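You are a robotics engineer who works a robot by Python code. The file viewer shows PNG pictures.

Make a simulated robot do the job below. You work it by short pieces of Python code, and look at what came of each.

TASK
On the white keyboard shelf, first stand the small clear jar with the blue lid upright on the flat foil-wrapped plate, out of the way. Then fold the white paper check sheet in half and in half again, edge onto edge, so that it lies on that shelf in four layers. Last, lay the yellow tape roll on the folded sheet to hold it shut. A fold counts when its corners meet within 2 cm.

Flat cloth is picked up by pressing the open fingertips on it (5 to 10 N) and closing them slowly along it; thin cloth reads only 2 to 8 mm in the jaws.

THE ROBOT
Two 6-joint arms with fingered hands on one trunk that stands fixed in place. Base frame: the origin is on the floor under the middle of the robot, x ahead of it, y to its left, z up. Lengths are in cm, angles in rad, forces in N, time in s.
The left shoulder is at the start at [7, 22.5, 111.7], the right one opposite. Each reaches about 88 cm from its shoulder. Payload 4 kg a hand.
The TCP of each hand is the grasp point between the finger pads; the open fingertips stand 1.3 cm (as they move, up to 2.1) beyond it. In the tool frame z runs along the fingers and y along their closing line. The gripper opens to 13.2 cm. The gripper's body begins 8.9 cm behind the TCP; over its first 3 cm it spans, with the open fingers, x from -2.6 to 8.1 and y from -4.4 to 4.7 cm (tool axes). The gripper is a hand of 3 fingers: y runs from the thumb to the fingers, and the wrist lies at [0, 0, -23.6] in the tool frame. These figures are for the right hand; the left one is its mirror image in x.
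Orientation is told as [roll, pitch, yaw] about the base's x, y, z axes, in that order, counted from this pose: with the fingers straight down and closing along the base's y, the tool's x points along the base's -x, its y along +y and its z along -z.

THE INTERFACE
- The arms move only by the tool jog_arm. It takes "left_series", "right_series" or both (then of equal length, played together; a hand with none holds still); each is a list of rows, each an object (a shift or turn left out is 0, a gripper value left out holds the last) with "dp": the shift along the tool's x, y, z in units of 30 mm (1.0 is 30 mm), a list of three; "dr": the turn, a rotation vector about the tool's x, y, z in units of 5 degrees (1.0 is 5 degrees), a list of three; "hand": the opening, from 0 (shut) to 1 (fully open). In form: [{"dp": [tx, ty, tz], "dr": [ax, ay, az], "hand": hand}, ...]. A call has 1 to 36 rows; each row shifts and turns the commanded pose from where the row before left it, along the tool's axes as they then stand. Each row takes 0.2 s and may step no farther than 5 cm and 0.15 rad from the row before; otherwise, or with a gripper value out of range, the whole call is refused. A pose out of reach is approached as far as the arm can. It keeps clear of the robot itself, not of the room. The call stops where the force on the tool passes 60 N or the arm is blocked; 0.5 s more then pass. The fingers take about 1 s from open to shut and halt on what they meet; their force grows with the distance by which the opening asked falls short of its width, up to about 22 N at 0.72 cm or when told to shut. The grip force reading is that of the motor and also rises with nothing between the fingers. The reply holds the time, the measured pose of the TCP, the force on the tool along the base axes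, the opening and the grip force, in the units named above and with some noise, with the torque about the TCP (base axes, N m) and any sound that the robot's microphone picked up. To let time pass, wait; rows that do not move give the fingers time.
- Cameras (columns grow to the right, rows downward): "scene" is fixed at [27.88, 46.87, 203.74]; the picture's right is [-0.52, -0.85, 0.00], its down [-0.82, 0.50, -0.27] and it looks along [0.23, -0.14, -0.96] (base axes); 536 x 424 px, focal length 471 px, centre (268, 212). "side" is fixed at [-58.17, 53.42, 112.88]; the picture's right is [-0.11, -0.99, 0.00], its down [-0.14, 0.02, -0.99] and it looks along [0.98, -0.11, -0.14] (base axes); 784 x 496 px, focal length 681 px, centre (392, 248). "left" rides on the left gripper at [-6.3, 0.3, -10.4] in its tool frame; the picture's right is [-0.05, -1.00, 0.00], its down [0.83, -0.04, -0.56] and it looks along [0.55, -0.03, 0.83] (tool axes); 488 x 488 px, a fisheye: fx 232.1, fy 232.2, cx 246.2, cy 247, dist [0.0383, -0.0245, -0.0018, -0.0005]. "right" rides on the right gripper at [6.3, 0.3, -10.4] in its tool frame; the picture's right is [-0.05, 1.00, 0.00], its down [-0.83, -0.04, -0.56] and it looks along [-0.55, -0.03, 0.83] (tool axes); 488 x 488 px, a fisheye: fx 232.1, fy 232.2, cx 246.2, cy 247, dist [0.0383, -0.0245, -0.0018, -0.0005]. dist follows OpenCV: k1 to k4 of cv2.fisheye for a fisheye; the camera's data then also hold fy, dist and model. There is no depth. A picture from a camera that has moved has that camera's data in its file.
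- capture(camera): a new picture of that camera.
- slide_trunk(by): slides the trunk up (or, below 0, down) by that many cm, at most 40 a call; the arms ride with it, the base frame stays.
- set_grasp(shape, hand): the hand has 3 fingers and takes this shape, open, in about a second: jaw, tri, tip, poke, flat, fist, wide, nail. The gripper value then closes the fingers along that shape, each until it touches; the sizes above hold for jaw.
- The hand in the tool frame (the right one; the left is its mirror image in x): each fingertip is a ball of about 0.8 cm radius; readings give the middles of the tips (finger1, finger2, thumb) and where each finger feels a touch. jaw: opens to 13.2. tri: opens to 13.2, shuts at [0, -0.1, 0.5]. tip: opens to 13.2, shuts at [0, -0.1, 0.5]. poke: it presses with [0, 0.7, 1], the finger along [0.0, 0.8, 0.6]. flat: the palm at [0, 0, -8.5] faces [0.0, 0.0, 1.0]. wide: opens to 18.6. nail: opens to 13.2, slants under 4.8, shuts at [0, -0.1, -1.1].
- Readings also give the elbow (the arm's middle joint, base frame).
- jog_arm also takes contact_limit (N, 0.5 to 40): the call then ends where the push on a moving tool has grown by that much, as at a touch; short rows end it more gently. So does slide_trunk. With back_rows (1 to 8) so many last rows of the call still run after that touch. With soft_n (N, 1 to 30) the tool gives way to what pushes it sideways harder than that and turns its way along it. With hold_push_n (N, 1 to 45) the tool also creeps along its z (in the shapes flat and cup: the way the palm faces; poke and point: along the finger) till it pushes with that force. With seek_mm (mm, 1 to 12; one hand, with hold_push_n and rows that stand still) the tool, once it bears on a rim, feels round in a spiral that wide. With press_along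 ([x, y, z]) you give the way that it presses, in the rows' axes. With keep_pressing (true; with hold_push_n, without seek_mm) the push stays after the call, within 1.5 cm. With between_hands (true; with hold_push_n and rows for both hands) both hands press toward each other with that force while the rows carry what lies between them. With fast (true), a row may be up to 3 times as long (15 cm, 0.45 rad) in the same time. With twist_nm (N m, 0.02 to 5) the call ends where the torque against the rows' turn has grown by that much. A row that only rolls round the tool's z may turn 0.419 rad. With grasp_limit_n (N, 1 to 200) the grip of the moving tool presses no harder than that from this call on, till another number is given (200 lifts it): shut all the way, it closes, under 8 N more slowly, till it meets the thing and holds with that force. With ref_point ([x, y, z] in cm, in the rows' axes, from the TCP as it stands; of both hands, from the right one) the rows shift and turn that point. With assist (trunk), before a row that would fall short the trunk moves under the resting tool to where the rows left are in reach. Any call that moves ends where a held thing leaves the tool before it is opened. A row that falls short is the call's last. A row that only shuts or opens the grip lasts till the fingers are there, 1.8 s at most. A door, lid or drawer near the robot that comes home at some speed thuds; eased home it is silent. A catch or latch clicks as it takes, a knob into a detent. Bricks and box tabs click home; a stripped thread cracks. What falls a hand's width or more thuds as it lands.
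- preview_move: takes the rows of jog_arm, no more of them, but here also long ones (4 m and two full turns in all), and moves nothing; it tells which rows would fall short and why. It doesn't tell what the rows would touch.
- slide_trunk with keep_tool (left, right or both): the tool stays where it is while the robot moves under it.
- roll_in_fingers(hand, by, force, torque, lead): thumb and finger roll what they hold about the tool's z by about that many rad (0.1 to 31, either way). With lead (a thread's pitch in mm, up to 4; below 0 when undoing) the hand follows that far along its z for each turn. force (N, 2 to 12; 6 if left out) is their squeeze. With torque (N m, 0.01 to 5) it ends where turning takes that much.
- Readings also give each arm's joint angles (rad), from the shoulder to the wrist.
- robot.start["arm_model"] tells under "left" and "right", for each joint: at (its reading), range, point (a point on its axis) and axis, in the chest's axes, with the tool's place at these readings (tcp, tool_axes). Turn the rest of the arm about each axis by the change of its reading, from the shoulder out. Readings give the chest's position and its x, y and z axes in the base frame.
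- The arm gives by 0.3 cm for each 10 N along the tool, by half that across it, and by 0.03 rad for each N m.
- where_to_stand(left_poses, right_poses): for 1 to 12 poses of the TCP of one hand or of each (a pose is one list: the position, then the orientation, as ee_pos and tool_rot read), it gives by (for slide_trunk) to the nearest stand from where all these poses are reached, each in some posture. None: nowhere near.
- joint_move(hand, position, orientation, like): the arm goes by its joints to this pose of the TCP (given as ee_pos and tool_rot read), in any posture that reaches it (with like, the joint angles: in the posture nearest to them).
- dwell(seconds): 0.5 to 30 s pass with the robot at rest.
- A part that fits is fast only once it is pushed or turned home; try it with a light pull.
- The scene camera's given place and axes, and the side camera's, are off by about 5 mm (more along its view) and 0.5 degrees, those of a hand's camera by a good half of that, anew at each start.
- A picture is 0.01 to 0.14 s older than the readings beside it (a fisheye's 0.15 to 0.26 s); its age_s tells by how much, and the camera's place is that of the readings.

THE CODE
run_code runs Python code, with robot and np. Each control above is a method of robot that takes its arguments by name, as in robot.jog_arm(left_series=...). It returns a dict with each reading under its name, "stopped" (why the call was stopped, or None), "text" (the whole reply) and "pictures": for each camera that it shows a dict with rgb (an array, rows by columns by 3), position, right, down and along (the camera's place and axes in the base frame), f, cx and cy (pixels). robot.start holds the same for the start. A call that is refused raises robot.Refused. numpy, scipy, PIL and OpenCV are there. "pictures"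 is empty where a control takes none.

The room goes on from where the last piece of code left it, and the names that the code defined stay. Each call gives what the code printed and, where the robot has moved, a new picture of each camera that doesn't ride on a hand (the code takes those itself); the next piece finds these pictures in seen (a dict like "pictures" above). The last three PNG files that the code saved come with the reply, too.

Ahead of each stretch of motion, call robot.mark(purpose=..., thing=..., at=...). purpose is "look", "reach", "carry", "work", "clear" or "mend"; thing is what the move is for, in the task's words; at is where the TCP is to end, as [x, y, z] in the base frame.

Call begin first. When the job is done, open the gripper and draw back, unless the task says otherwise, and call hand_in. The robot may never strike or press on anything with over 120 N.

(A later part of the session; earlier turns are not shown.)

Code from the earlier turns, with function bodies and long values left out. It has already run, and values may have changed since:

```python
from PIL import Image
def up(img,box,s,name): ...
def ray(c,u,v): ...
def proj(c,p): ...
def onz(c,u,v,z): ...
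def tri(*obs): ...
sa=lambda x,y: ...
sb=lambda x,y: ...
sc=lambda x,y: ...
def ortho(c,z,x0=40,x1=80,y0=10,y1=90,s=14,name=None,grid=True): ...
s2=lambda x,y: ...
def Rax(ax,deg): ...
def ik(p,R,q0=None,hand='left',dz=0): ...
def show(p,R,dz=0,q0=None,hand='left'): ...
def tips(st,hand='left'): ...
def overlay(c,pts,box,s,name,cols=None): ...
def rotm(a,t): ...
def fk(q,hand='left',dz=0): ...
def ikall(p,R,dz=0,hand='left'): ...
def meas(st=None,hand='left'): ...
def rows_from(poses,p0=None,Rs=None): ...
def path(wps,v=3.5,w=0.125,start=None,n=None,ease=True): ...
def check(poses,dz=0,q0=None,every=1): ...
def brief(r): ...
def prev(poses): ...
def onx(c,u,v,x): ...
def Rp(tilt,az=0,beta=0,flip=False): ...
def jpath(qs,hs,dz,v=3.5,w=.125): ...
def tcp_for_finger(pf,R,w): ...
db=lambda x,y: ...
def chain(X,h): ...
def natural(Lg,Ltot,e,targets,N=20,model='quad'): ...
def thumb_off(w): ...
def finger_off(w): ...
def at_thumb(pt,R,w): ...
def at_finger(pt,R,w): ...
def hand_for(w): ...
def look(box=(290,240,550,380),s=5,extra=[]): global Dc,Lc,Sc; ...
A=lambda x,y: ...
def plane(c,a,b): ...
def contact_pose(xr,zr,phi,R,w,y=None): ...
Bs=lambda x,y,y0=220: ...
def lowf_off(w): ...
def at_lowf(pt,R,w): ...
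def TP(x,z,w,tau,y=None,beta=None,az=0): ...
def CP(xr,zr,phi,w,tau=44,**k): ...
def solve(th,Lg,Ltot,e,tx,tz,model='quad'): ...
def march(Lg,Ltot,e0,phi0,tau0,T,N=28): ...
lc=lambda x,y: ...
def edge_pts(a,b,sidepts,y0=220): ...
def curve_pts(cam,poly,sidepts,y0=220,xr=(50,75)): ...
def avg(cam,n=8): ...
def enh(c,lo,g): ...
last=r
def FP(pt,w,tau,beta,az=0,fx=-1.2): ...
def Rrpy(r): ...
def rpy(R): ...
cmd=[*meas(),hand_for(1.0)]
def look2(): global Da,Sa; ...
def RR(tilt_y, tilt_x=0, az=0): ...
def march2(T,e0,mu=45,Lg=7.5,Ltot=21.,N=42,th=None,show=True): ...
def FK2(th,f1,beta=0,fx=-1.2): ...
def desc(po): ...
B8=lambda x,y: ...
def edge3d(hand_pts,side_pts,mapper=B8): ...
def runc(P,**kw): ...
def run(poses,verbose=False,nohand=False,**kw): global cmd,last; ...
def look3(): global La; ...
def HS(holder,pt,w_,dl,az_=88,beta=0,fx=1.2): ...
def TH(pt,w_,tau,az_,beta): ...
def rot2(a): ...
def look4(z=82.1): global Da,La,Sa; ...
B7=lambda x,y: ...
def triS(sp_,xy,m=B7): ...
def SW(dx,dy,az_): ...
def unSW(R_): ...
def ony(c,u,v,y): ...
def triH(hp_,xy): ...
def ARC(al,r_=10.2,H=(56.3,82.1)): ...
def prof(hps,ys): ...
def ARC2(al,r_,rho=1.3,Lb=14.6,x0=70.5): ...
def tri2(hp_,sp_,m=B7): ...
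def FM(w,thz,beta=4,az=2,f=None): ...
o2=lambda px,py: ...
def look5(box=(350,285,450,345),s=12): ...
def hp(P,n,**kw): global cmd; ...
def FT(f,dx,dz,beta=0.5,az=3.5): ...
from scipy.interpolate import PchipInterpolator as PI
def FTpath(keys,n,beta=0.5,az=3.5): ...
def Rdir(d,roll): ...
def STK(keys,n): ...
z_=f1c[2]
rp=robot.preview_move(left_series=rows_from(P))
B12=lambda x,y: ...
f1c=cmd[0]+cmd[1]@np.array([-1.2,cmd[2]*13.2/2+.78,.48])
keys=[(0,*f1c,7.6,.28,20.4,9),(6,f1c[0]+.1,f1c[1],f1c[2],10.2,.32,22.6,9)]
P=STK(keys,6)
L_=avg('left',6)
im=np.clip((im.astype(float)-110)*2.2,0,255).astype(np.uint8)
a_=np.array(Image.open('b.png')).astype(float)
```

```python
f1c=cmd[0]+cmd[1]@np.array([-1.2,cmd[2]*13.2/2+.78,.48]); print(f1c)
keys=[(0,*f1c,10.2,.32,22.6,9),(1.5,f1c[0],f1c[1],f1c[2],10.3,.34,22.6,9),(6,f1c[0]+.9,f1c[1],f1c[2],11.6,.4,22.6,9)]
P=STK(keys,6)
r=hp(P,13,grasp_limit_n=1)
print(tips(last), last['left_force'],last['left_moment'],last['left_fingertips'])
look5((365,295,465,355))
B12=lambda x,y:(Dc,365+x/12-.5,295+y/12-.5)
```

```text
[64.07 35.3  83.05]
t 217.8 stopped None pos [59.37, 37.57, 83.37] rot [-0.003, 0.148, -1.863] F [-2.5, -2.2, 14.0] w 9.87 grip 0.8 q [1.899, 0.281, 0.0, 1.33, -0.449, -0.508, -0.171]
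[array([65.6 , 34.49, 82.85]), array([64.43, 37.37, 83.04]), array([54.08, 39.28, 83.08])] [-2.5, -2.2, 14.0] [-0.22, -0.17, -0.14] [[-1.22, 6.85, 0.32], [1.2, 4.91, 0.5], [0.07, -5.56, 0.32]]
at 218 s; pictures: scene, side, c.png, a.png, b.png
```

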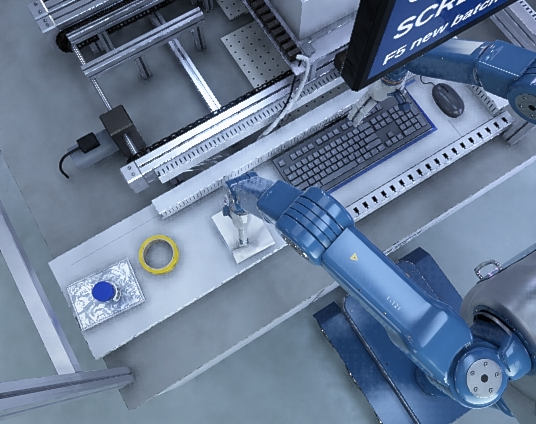

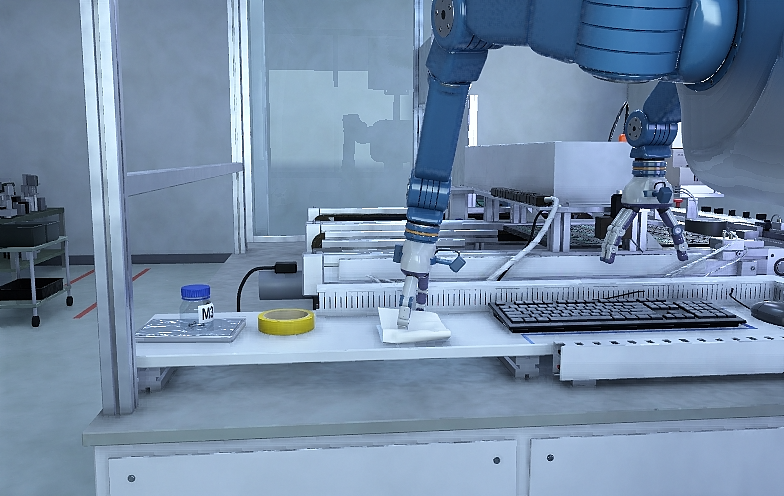

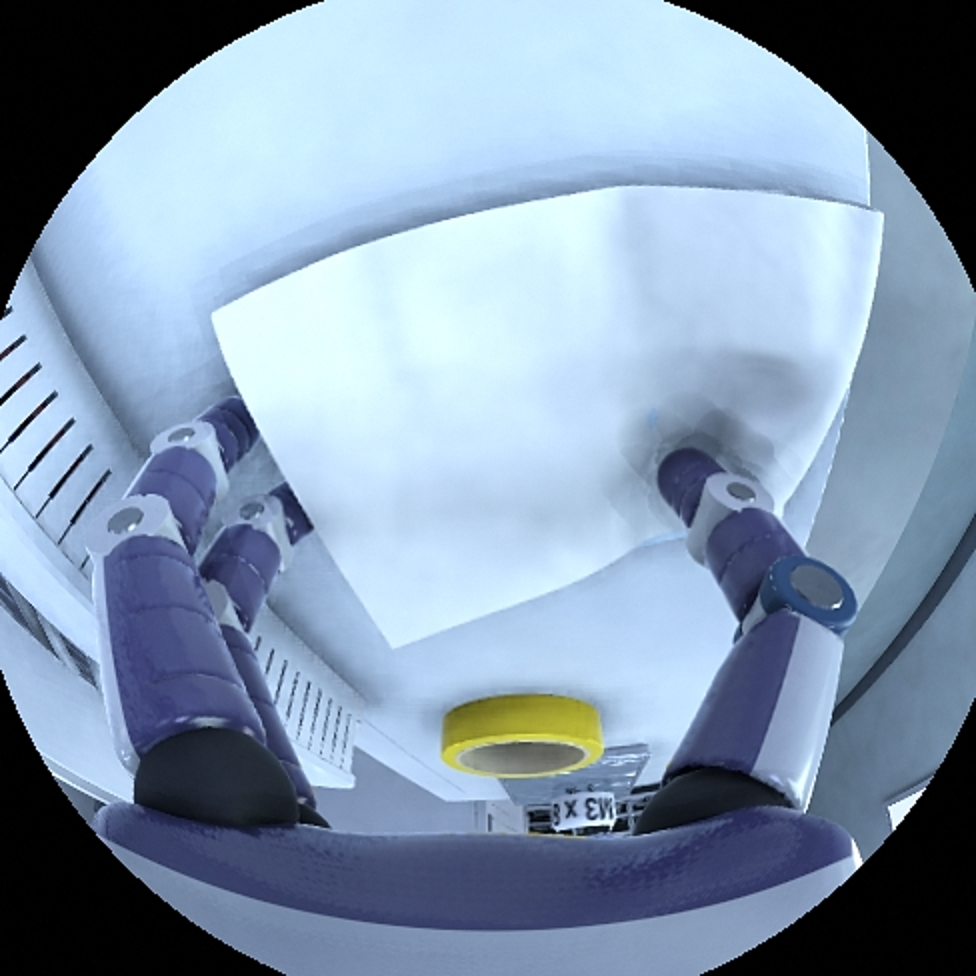

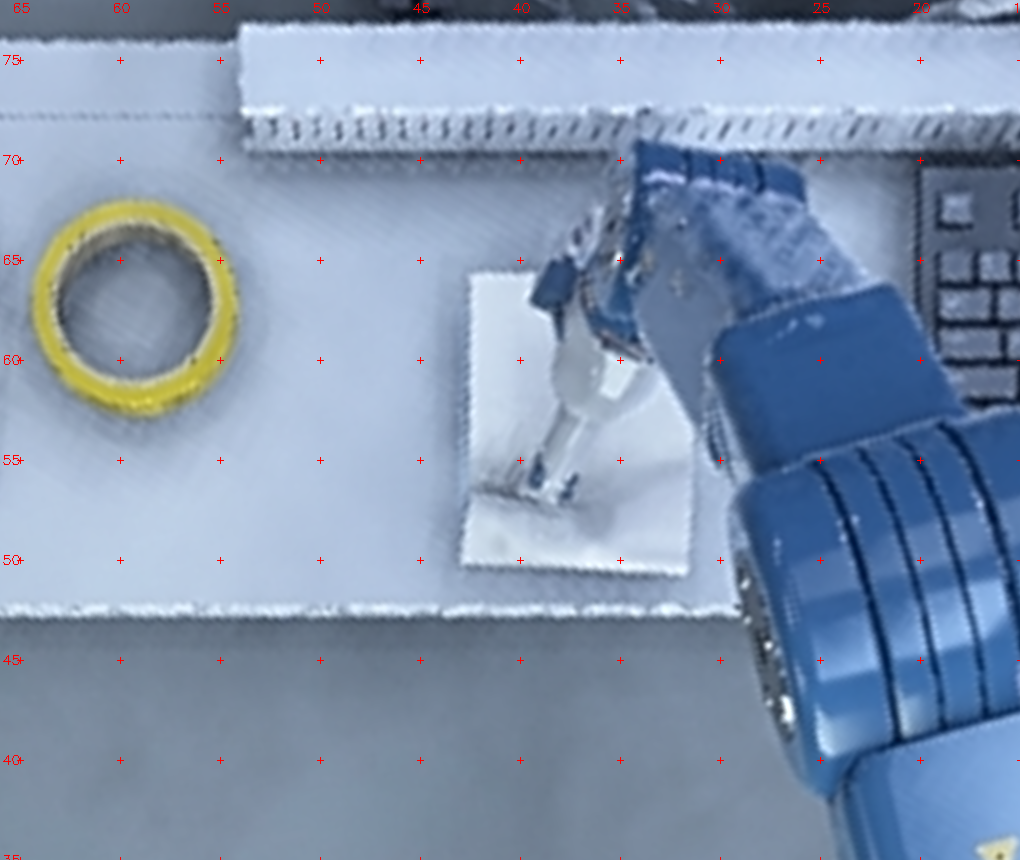

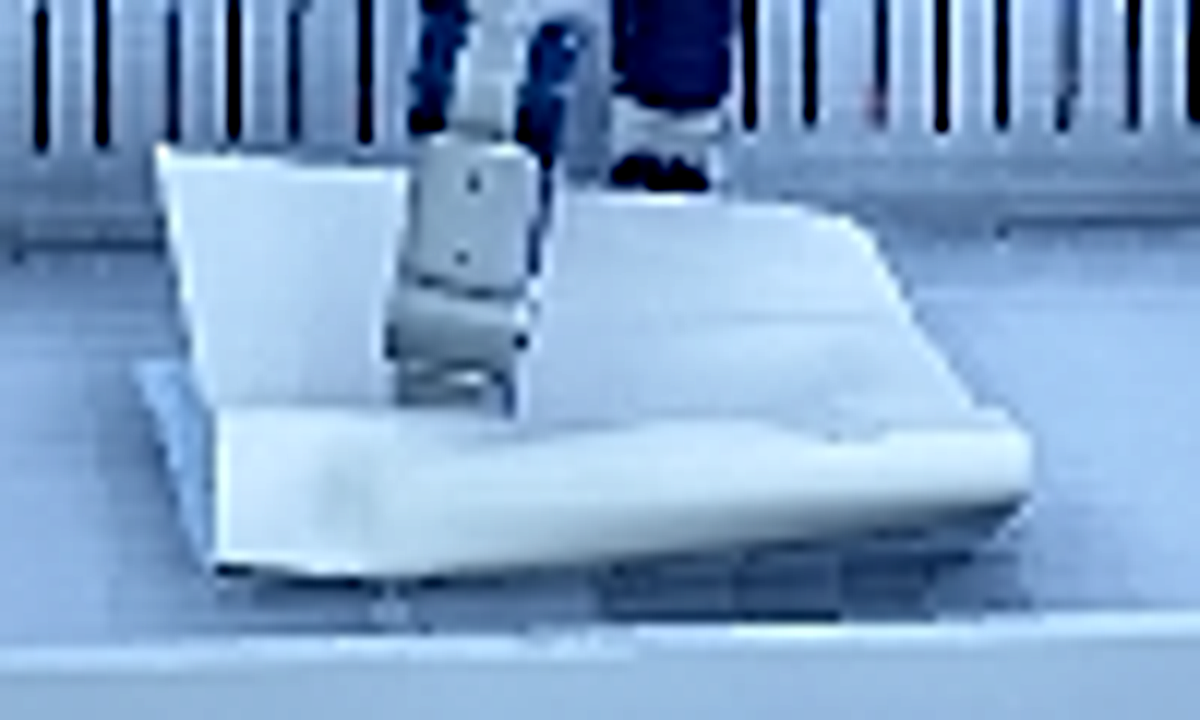

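```python
print('flap far right',tri2((212,315),(865,228),B12))
print('flap far left',triS((157,146),o2(471,274),B12),tri2((393,648),(157,146),B12))
print('base far left on shelf', onz(*B12(133,365),81.75)+[0,.2,.3])
print('fold right',triH((884,212),o2(687,575)),tri2((884,212),(1030,440),B12))
print('fold left',triS((216,560),o2(462,565),B12))
print('peak left',triS((216,410),o2(472,492),B12))
L_=avg('left',6)
im=np.array(Image.fromarray(L_['rgb']).crop((90,80,460,340)).resize((1295,910),Image.BICUBIC)).astype(float)
Image.fromarray(np.clip((im-140)*2.2,0,255).astype(np.uint8)).save('c.png')
im=ortho(avg('scene',8),82.1,46,69,26,48,44); im=np.clip((im.astype(float)-110)*2.0,0,255).astype(np.uint8); Image.fromarray(im).save('a.png')
overlay(avg('side',8),[],(370,303,456,349),15,'b.png'); a_=np.array(Image.open('b.png')).astype(float); Image.fromarray(np.clip((a_-120)*2,0,255).astype(np.uint8)).save('b.png')
```

```text
flap far right (array([64.1 , 31.34, 83.61]), np.float64(0.08))
flap far left (array([63.54, 42.57, 85.3 ]), np.float64(0.22)) (array([63.78, 42.34, 85.27]), np.float64(0.03))
base far left on shelf [62.87 42.79 82.05]
fold right (array([49.13, 31.79, 83.8 ]), np.float64(0.07)) (array([49.42, 31.73, 84.1 ]), np.float64(0.1))
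fold left (array([49.86, 42.92, 82.63]), np.float64(0.09))
peak left (array([53.24, 42.47, 83.84]), np.float64(0.02))
at 218 s; pictures: c.png, a.png, b.png
```

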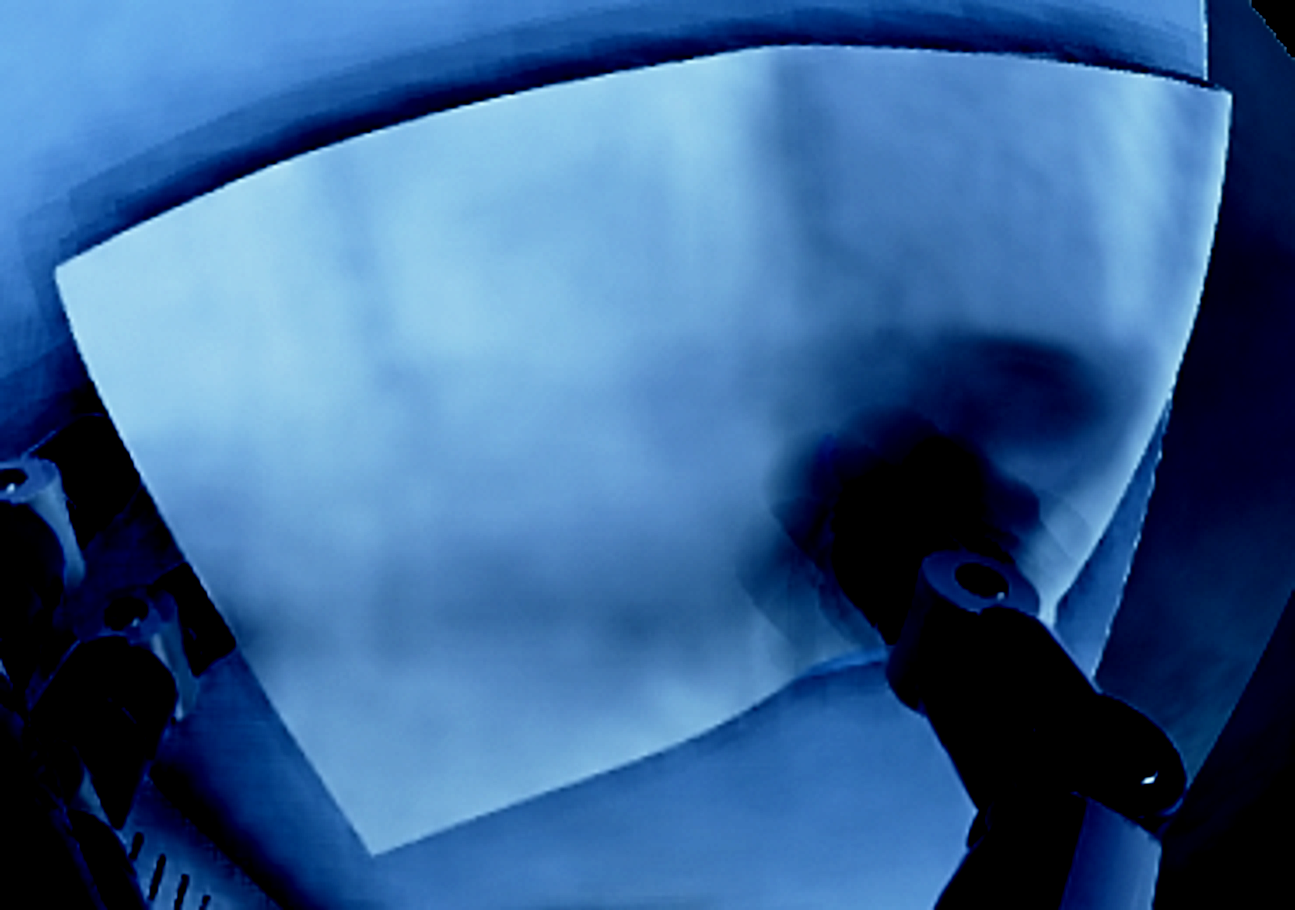

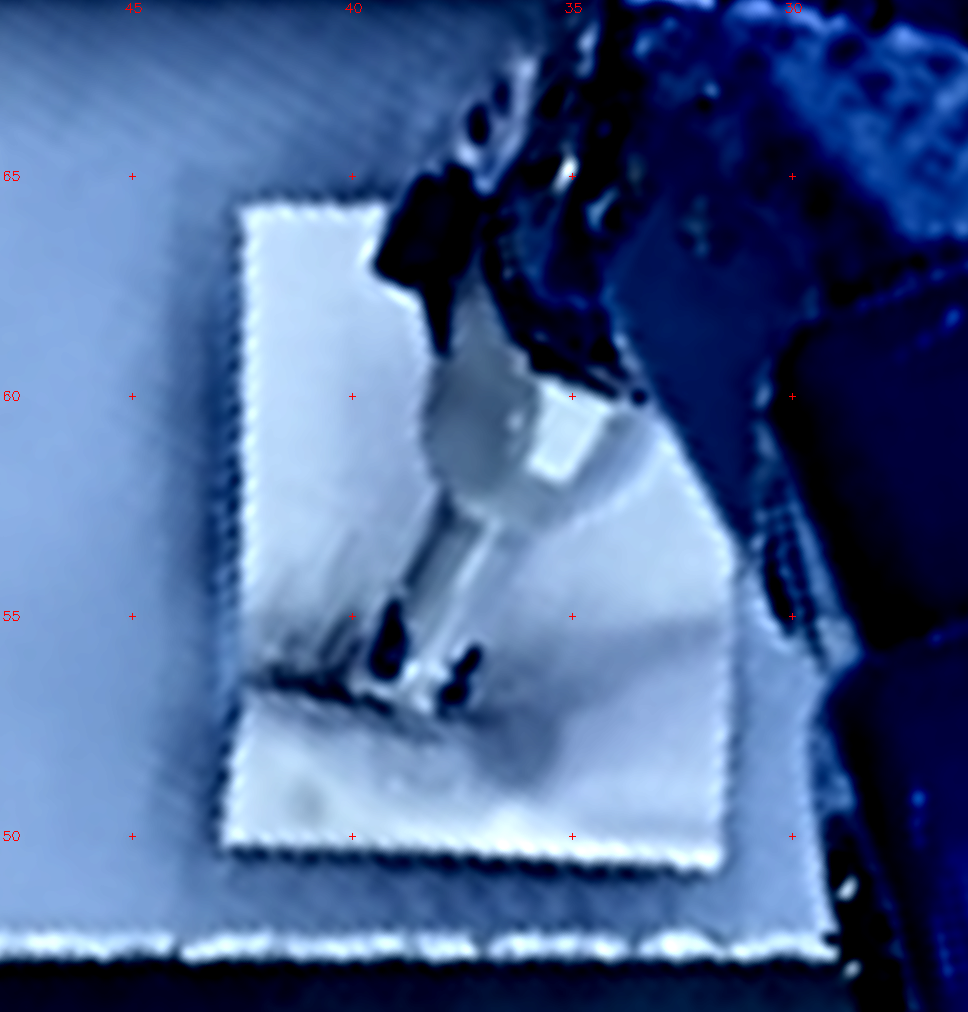

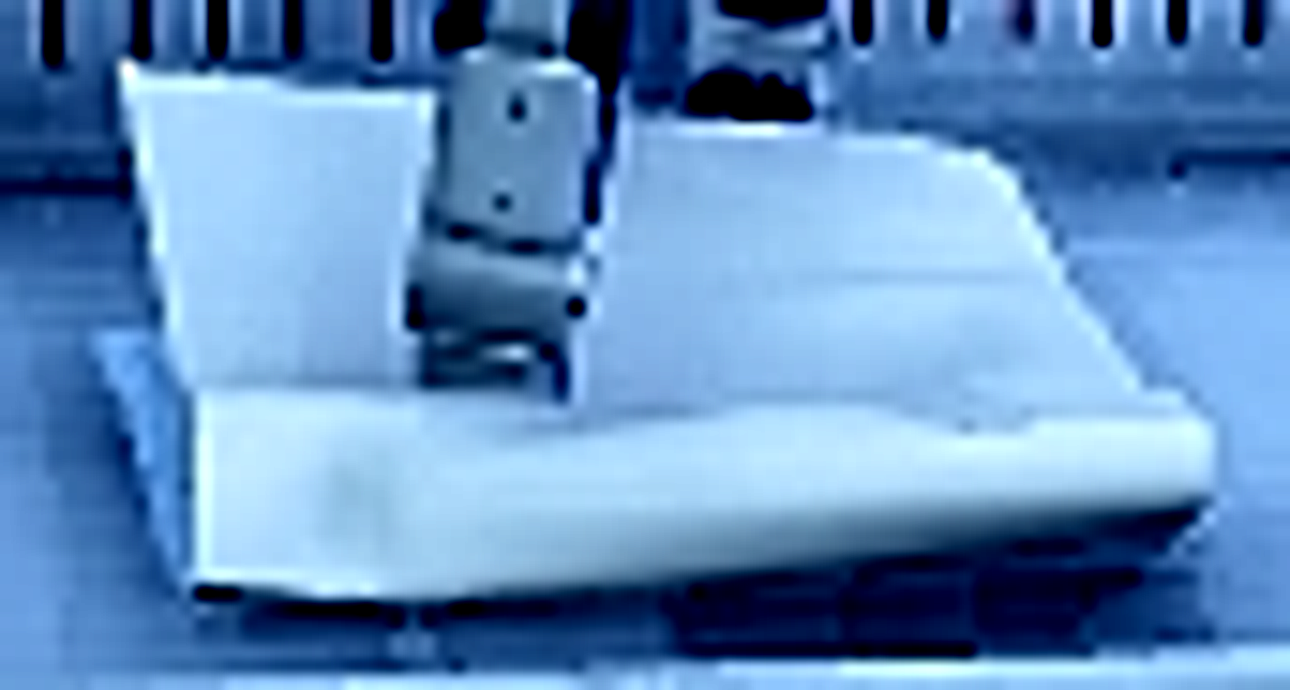

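```python
print(desc(cmd))
robot.mark(purpose='mend',thing='white paper check sheet (holding finger slipped off)',at=[62,37.5,88])
th_=cmd[0]+cmd[1]@thumb_off(cmd[2]*13.2); az_=-22.6+np.degrees(np.arctan(1.2/11.6)); print(th_,az_)
W=[HS('th',th_+[0.2,0,0.05],10.4,.6,az_,8,fx=-1.2),HS('th',th_+[3.0,0,0.05],10.6,.9,az_,7,fx=-1.2)]
P=path(W,n=7)
r=hp(P,6,grasp_limit_n=1)
print(tips(last))
th_=cmd[0]+cmd[1]@thumb_off(cmd[2]*13.2)
W=[HS('th',th_+[-.6,0.2,2.0],11.0,1.2,az_,6,fx=-1.2),HS('th',th_+[-1.6,0.5,4.0],11.6,1.5,az_,5,fx=-1.2)]
P=path(W,n=7)
r=runc(P)
print(tips(last), last['left_force'])
look5((360,280,460,350))
B12=lambda x,y:(Dc,360+x/12-.5,280+y/12-.5)
```

```text
w 9.90 th [54.2  39.74 83.05] f1 [64.97 35.29 82.65] f2 [65.65 37.56 83.03] rpy [  -0.6    9.  -106.8]
[54.2  39.74 83.05] -16.6938588862295
t 219.7 stopped None pos [62.55, 37.83, 83.92] rot [0.077, 0.123, -1.855] F [-1.8, 0.7, 7.1] w 10.63 grip 0.0 q [1.88, 0.293, 0.0, 1.246, -0.309, -0.49, -0.312]
[array([67.99, 34.96, 83.75]), array([68.76, 37.29, 84.07]), array([56.54, 39.73, 83.06])]
t 221.4 stopped None pos [61.52, 38.19, 87.75] rot [0.128, 0.081, -1.854] F [0.4, 0.0, -0.3] w 11.6 grip 0.0 q [2.03, 0.368, 0.0, 1.396, -0.332, -0.457, -0.347]
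[array([67.45, 35.15, 88.  ]), array([68.26, 37.47, 88.25]), array([55.24, 40.17, 86.53])] [0.4, 0.0, -0.3]
at 221 s; pictures: scene, side, c.png, a.png, b.png
```

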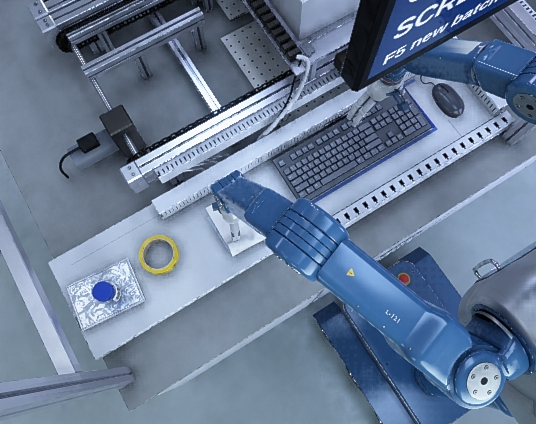

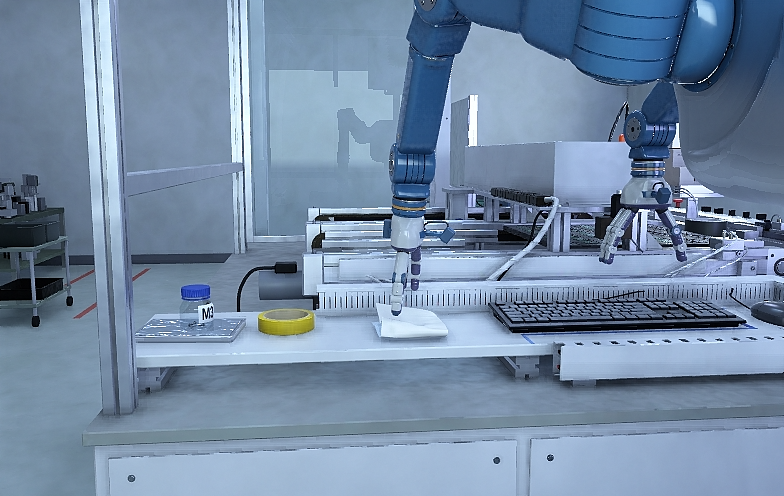

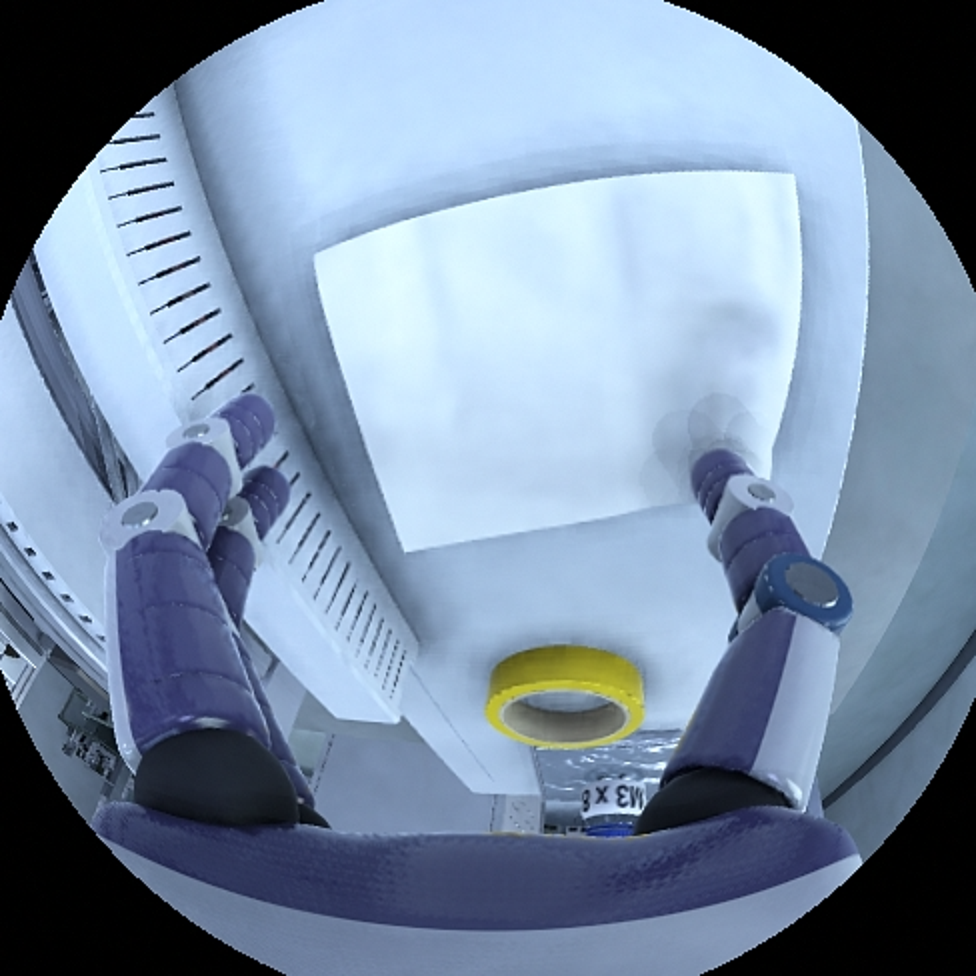

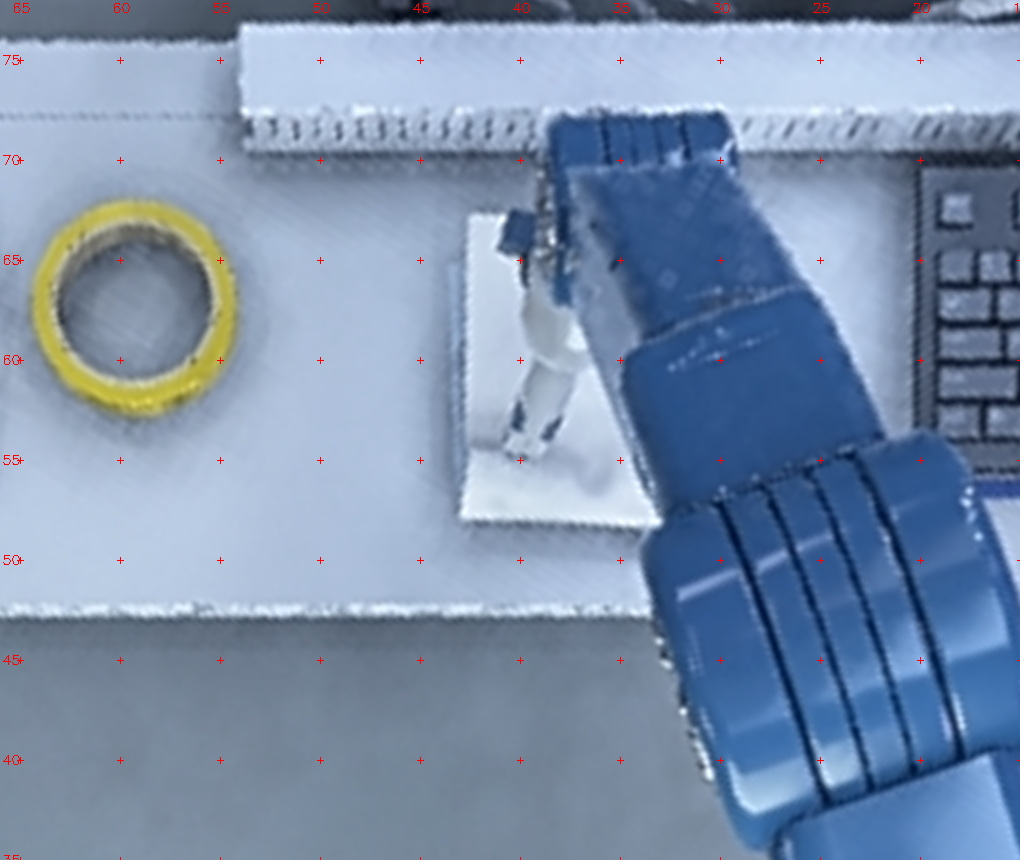

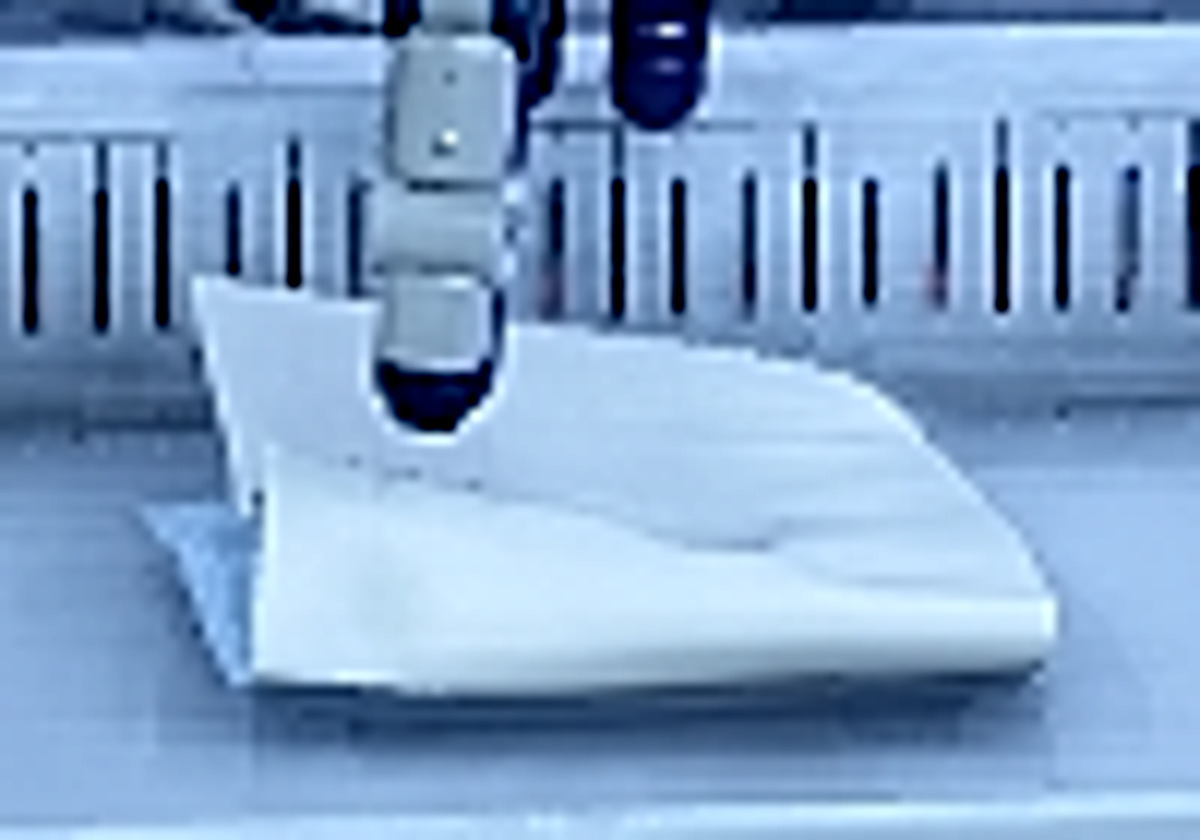

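```python
print(desc(cmd))
print('flap far right',tri2((314,258),(868,388),B12))
print('flap far left',triS((196,279),o2(469,214),B12),tri2((405,551),(196,279),B12))
print('base far left', onz(*B12(140,510),81.75)+[0,.2,.3],triS((140,510),o2(448,264),B12))
print('fold right',tri2((795,175),(1056,605),B12))
print('fold left',triS((252,675),o2(461,518),B12))
print('peak left',triS((268,455),o2(468,452),B12))
L_=avg('left',6)
im=np.array(Image.fromarray(L_['rgb']).crop((140,70,420,300)).resize((1260,1035),Image.BICUBIC)).astype(float)
Image.fromarray(np.clip((im-150)*2.4,0,255).astype(np.uint8)).save('c.png')
im=ortho(avg('scene',8),82.1,48,71,26,48,44); im=np.clip((im.astype(float)-110)*2.0,0,255).astype(np.uint8); Image.fromarray(im).save('a.png')
overlay(avg('side',8),[],(368,298,454,344),15,'b.png'); a_=np.array(Image.open('b.png')).astype(float); Image.fromarray(np.clip((a_-130)*2.2,0,255).astype(np.uint8)).save('b.png')
```

```text
w 11.60 th [55.59 40.24 86.99] f1 [67.91 35.31 88.49] f2 [68.57 37.61 88.69] rpy [   7.4    5.  -106.1]
flap far right (array([66.47, 31.67, 83.34]), np.float64(0.08))
flap far left (array([66.43, 42.67, 85.4 ]), np.float64(0.26)) (array([66.33, 42.54, 85.56]), np.float64(0.18))
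base far left [65.13 43.41 82.05] (array([65.01, 43.6 , 82.08]), np.float64(0.18))
fold right (array([51.52, 31.74, 83.75]), np.float64(0.05))
fold left (array([52.14, 42.98, 82.93]), np.float64(0.05))
peak left (array([54.86, 42.72, 85.4 ]), np.float64(0.28))
at 221 s; pictures: c.png, a.png, b.png
```

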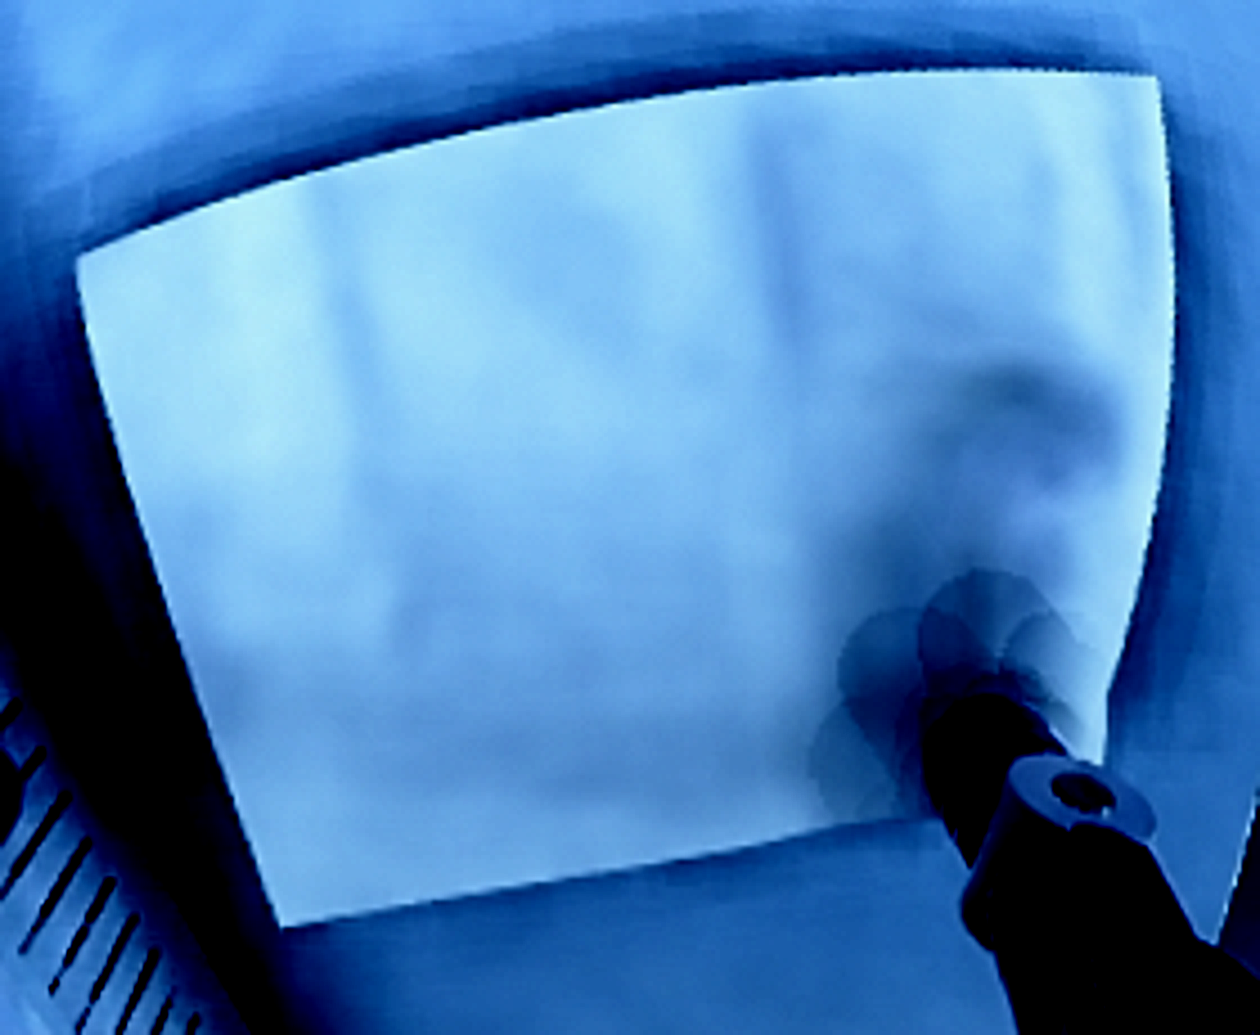

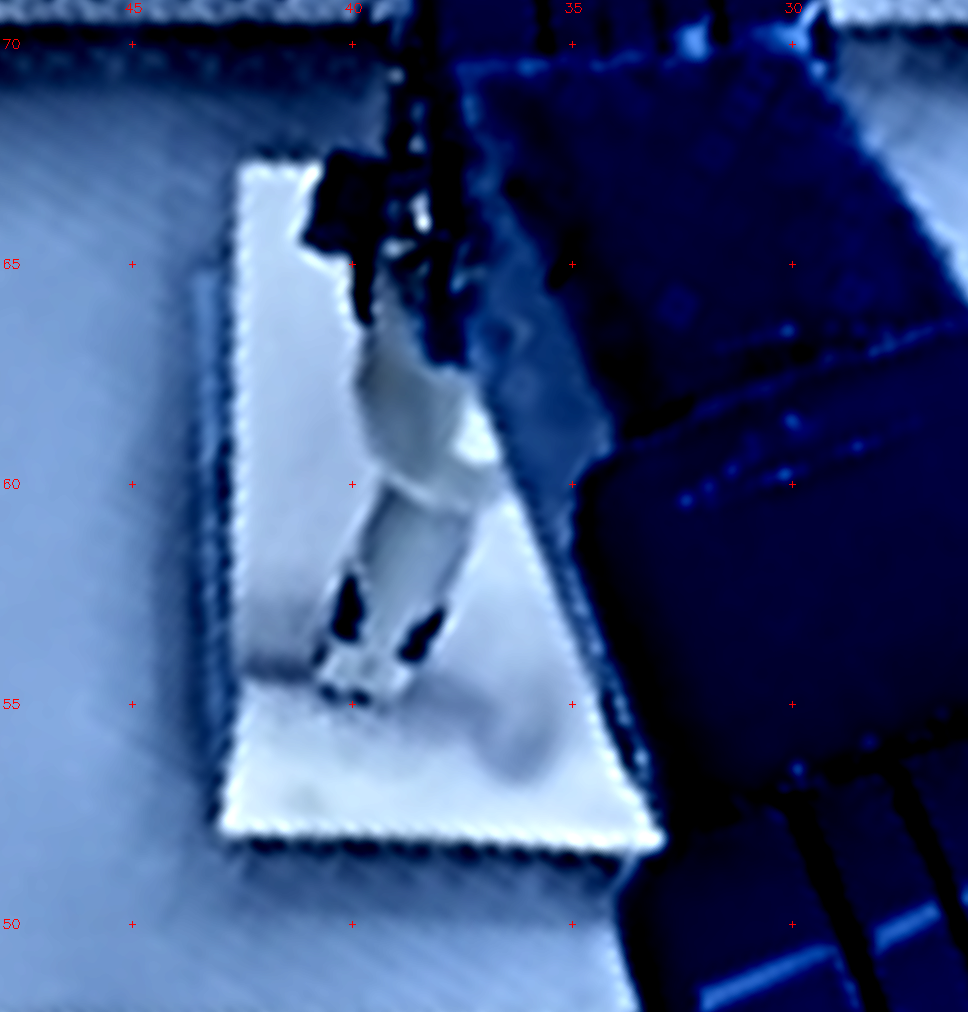

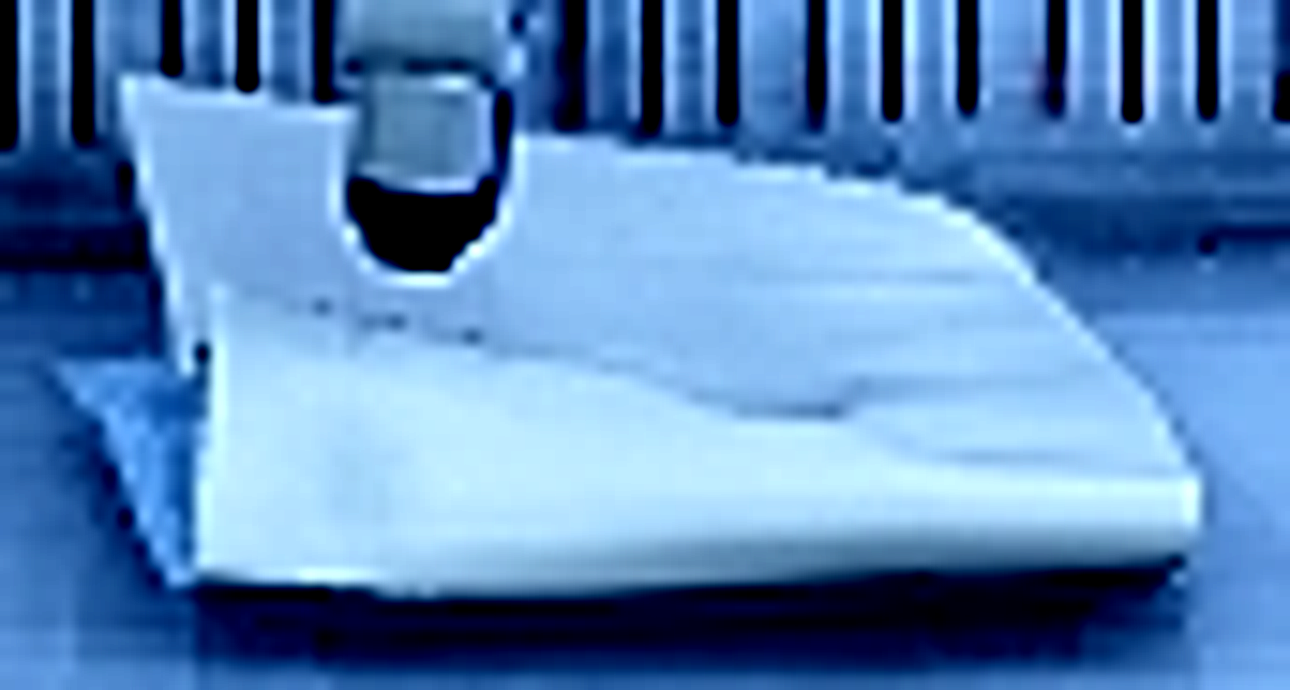

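```python
cmd=[*meas(last),cmd[2]]
W=[TP(52.6,86.3,10.7,4,y=39.7,beta=3,az=-7),TP(50.6,84.9,10.7,2,y=39.25,beta=2,az=0),TP(50.6,83.1,10.7,1.6,y=39.2,beta=2,az=0)]
for w_ in W: print(desc(w_))
robot.mark(purpose='mend',thing='white paper check sheet (even the ends against the duct)',at=[61.2,39.2,83.7])
P=path(W,v=.9,w=.06); print(len(P),[round(float(p[2]*13.2),1) for p in P])
r=runc(P,grasp_limit_n=1.5)
print(tips(last), last['left_force'])
P=path([TP(54.4,83.1,10.7,1.6,y=39.2,beta=2,az=0)],v=.8)
r=runc(P,nohand=True)
print(tips(last), last['left_force'])
look5((350,285,450,345))
B12=lambda x,y:(Dc,350+x/12-.5,285+y/12-.5)
```

```text
w 10.70 th [52.6 39.7 86.3] f1 [64.74 37.01 87.  ] f2 [65.03 39.39 87.13] rpy [  4.    3.  -96.8]
w 10.70 th [50.6  39.25 84.9 ] f1 [63.   38.05 85.19] f2 [62.99 40.45 85.27] rpy [  2.    2.  -89.9]
w 10.70 th [50.6 39.2 83.1] f1 [63.  38.  83.3] f2 [63.   40.4  83.39] rpy [  1.6   2.  -89.9]
11 [11.5, 11.2, 10.9, 10.7, 10.7, 10.7, 10.7, 10.7, 10.7, 10.7, 10.7]
t 223.9 stopped None pos [56.99, 39.14, 83.74] rot [0.03, 0.031, -1.567] F [0.2, 0.6, -0.5] w 10.82 grip 0.1 q [1.957, 0.405, 0.0, 1.405, -0.346, -0.492, -0.075]
[array([63.25, 37.96, 83.32]), array([63.22, 40.37, 83.54]), array([50.68, 39.1 , 83.16])] [0.2, 0.6, -0.5]
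t 225.6 stopped None pos [60.7, 39.27, 83.73] rot [0.028, 0.033, -1.567] F [-0.3, -0.5, -0.4] w 10.84 grip 0.0 q [1.871, 0.349, 0.0, 1.204, -0.206, -0.604, -0.168]
[array([66.96, 38.09, 83.29]), array([66.92, 40.5 , 83.52]), array([54.43, 39.27, 83.1 ])] [-0.3, -0.5, -0.4]
at 226 s; pictures: scene, side, c.png, a.png, b.png
```

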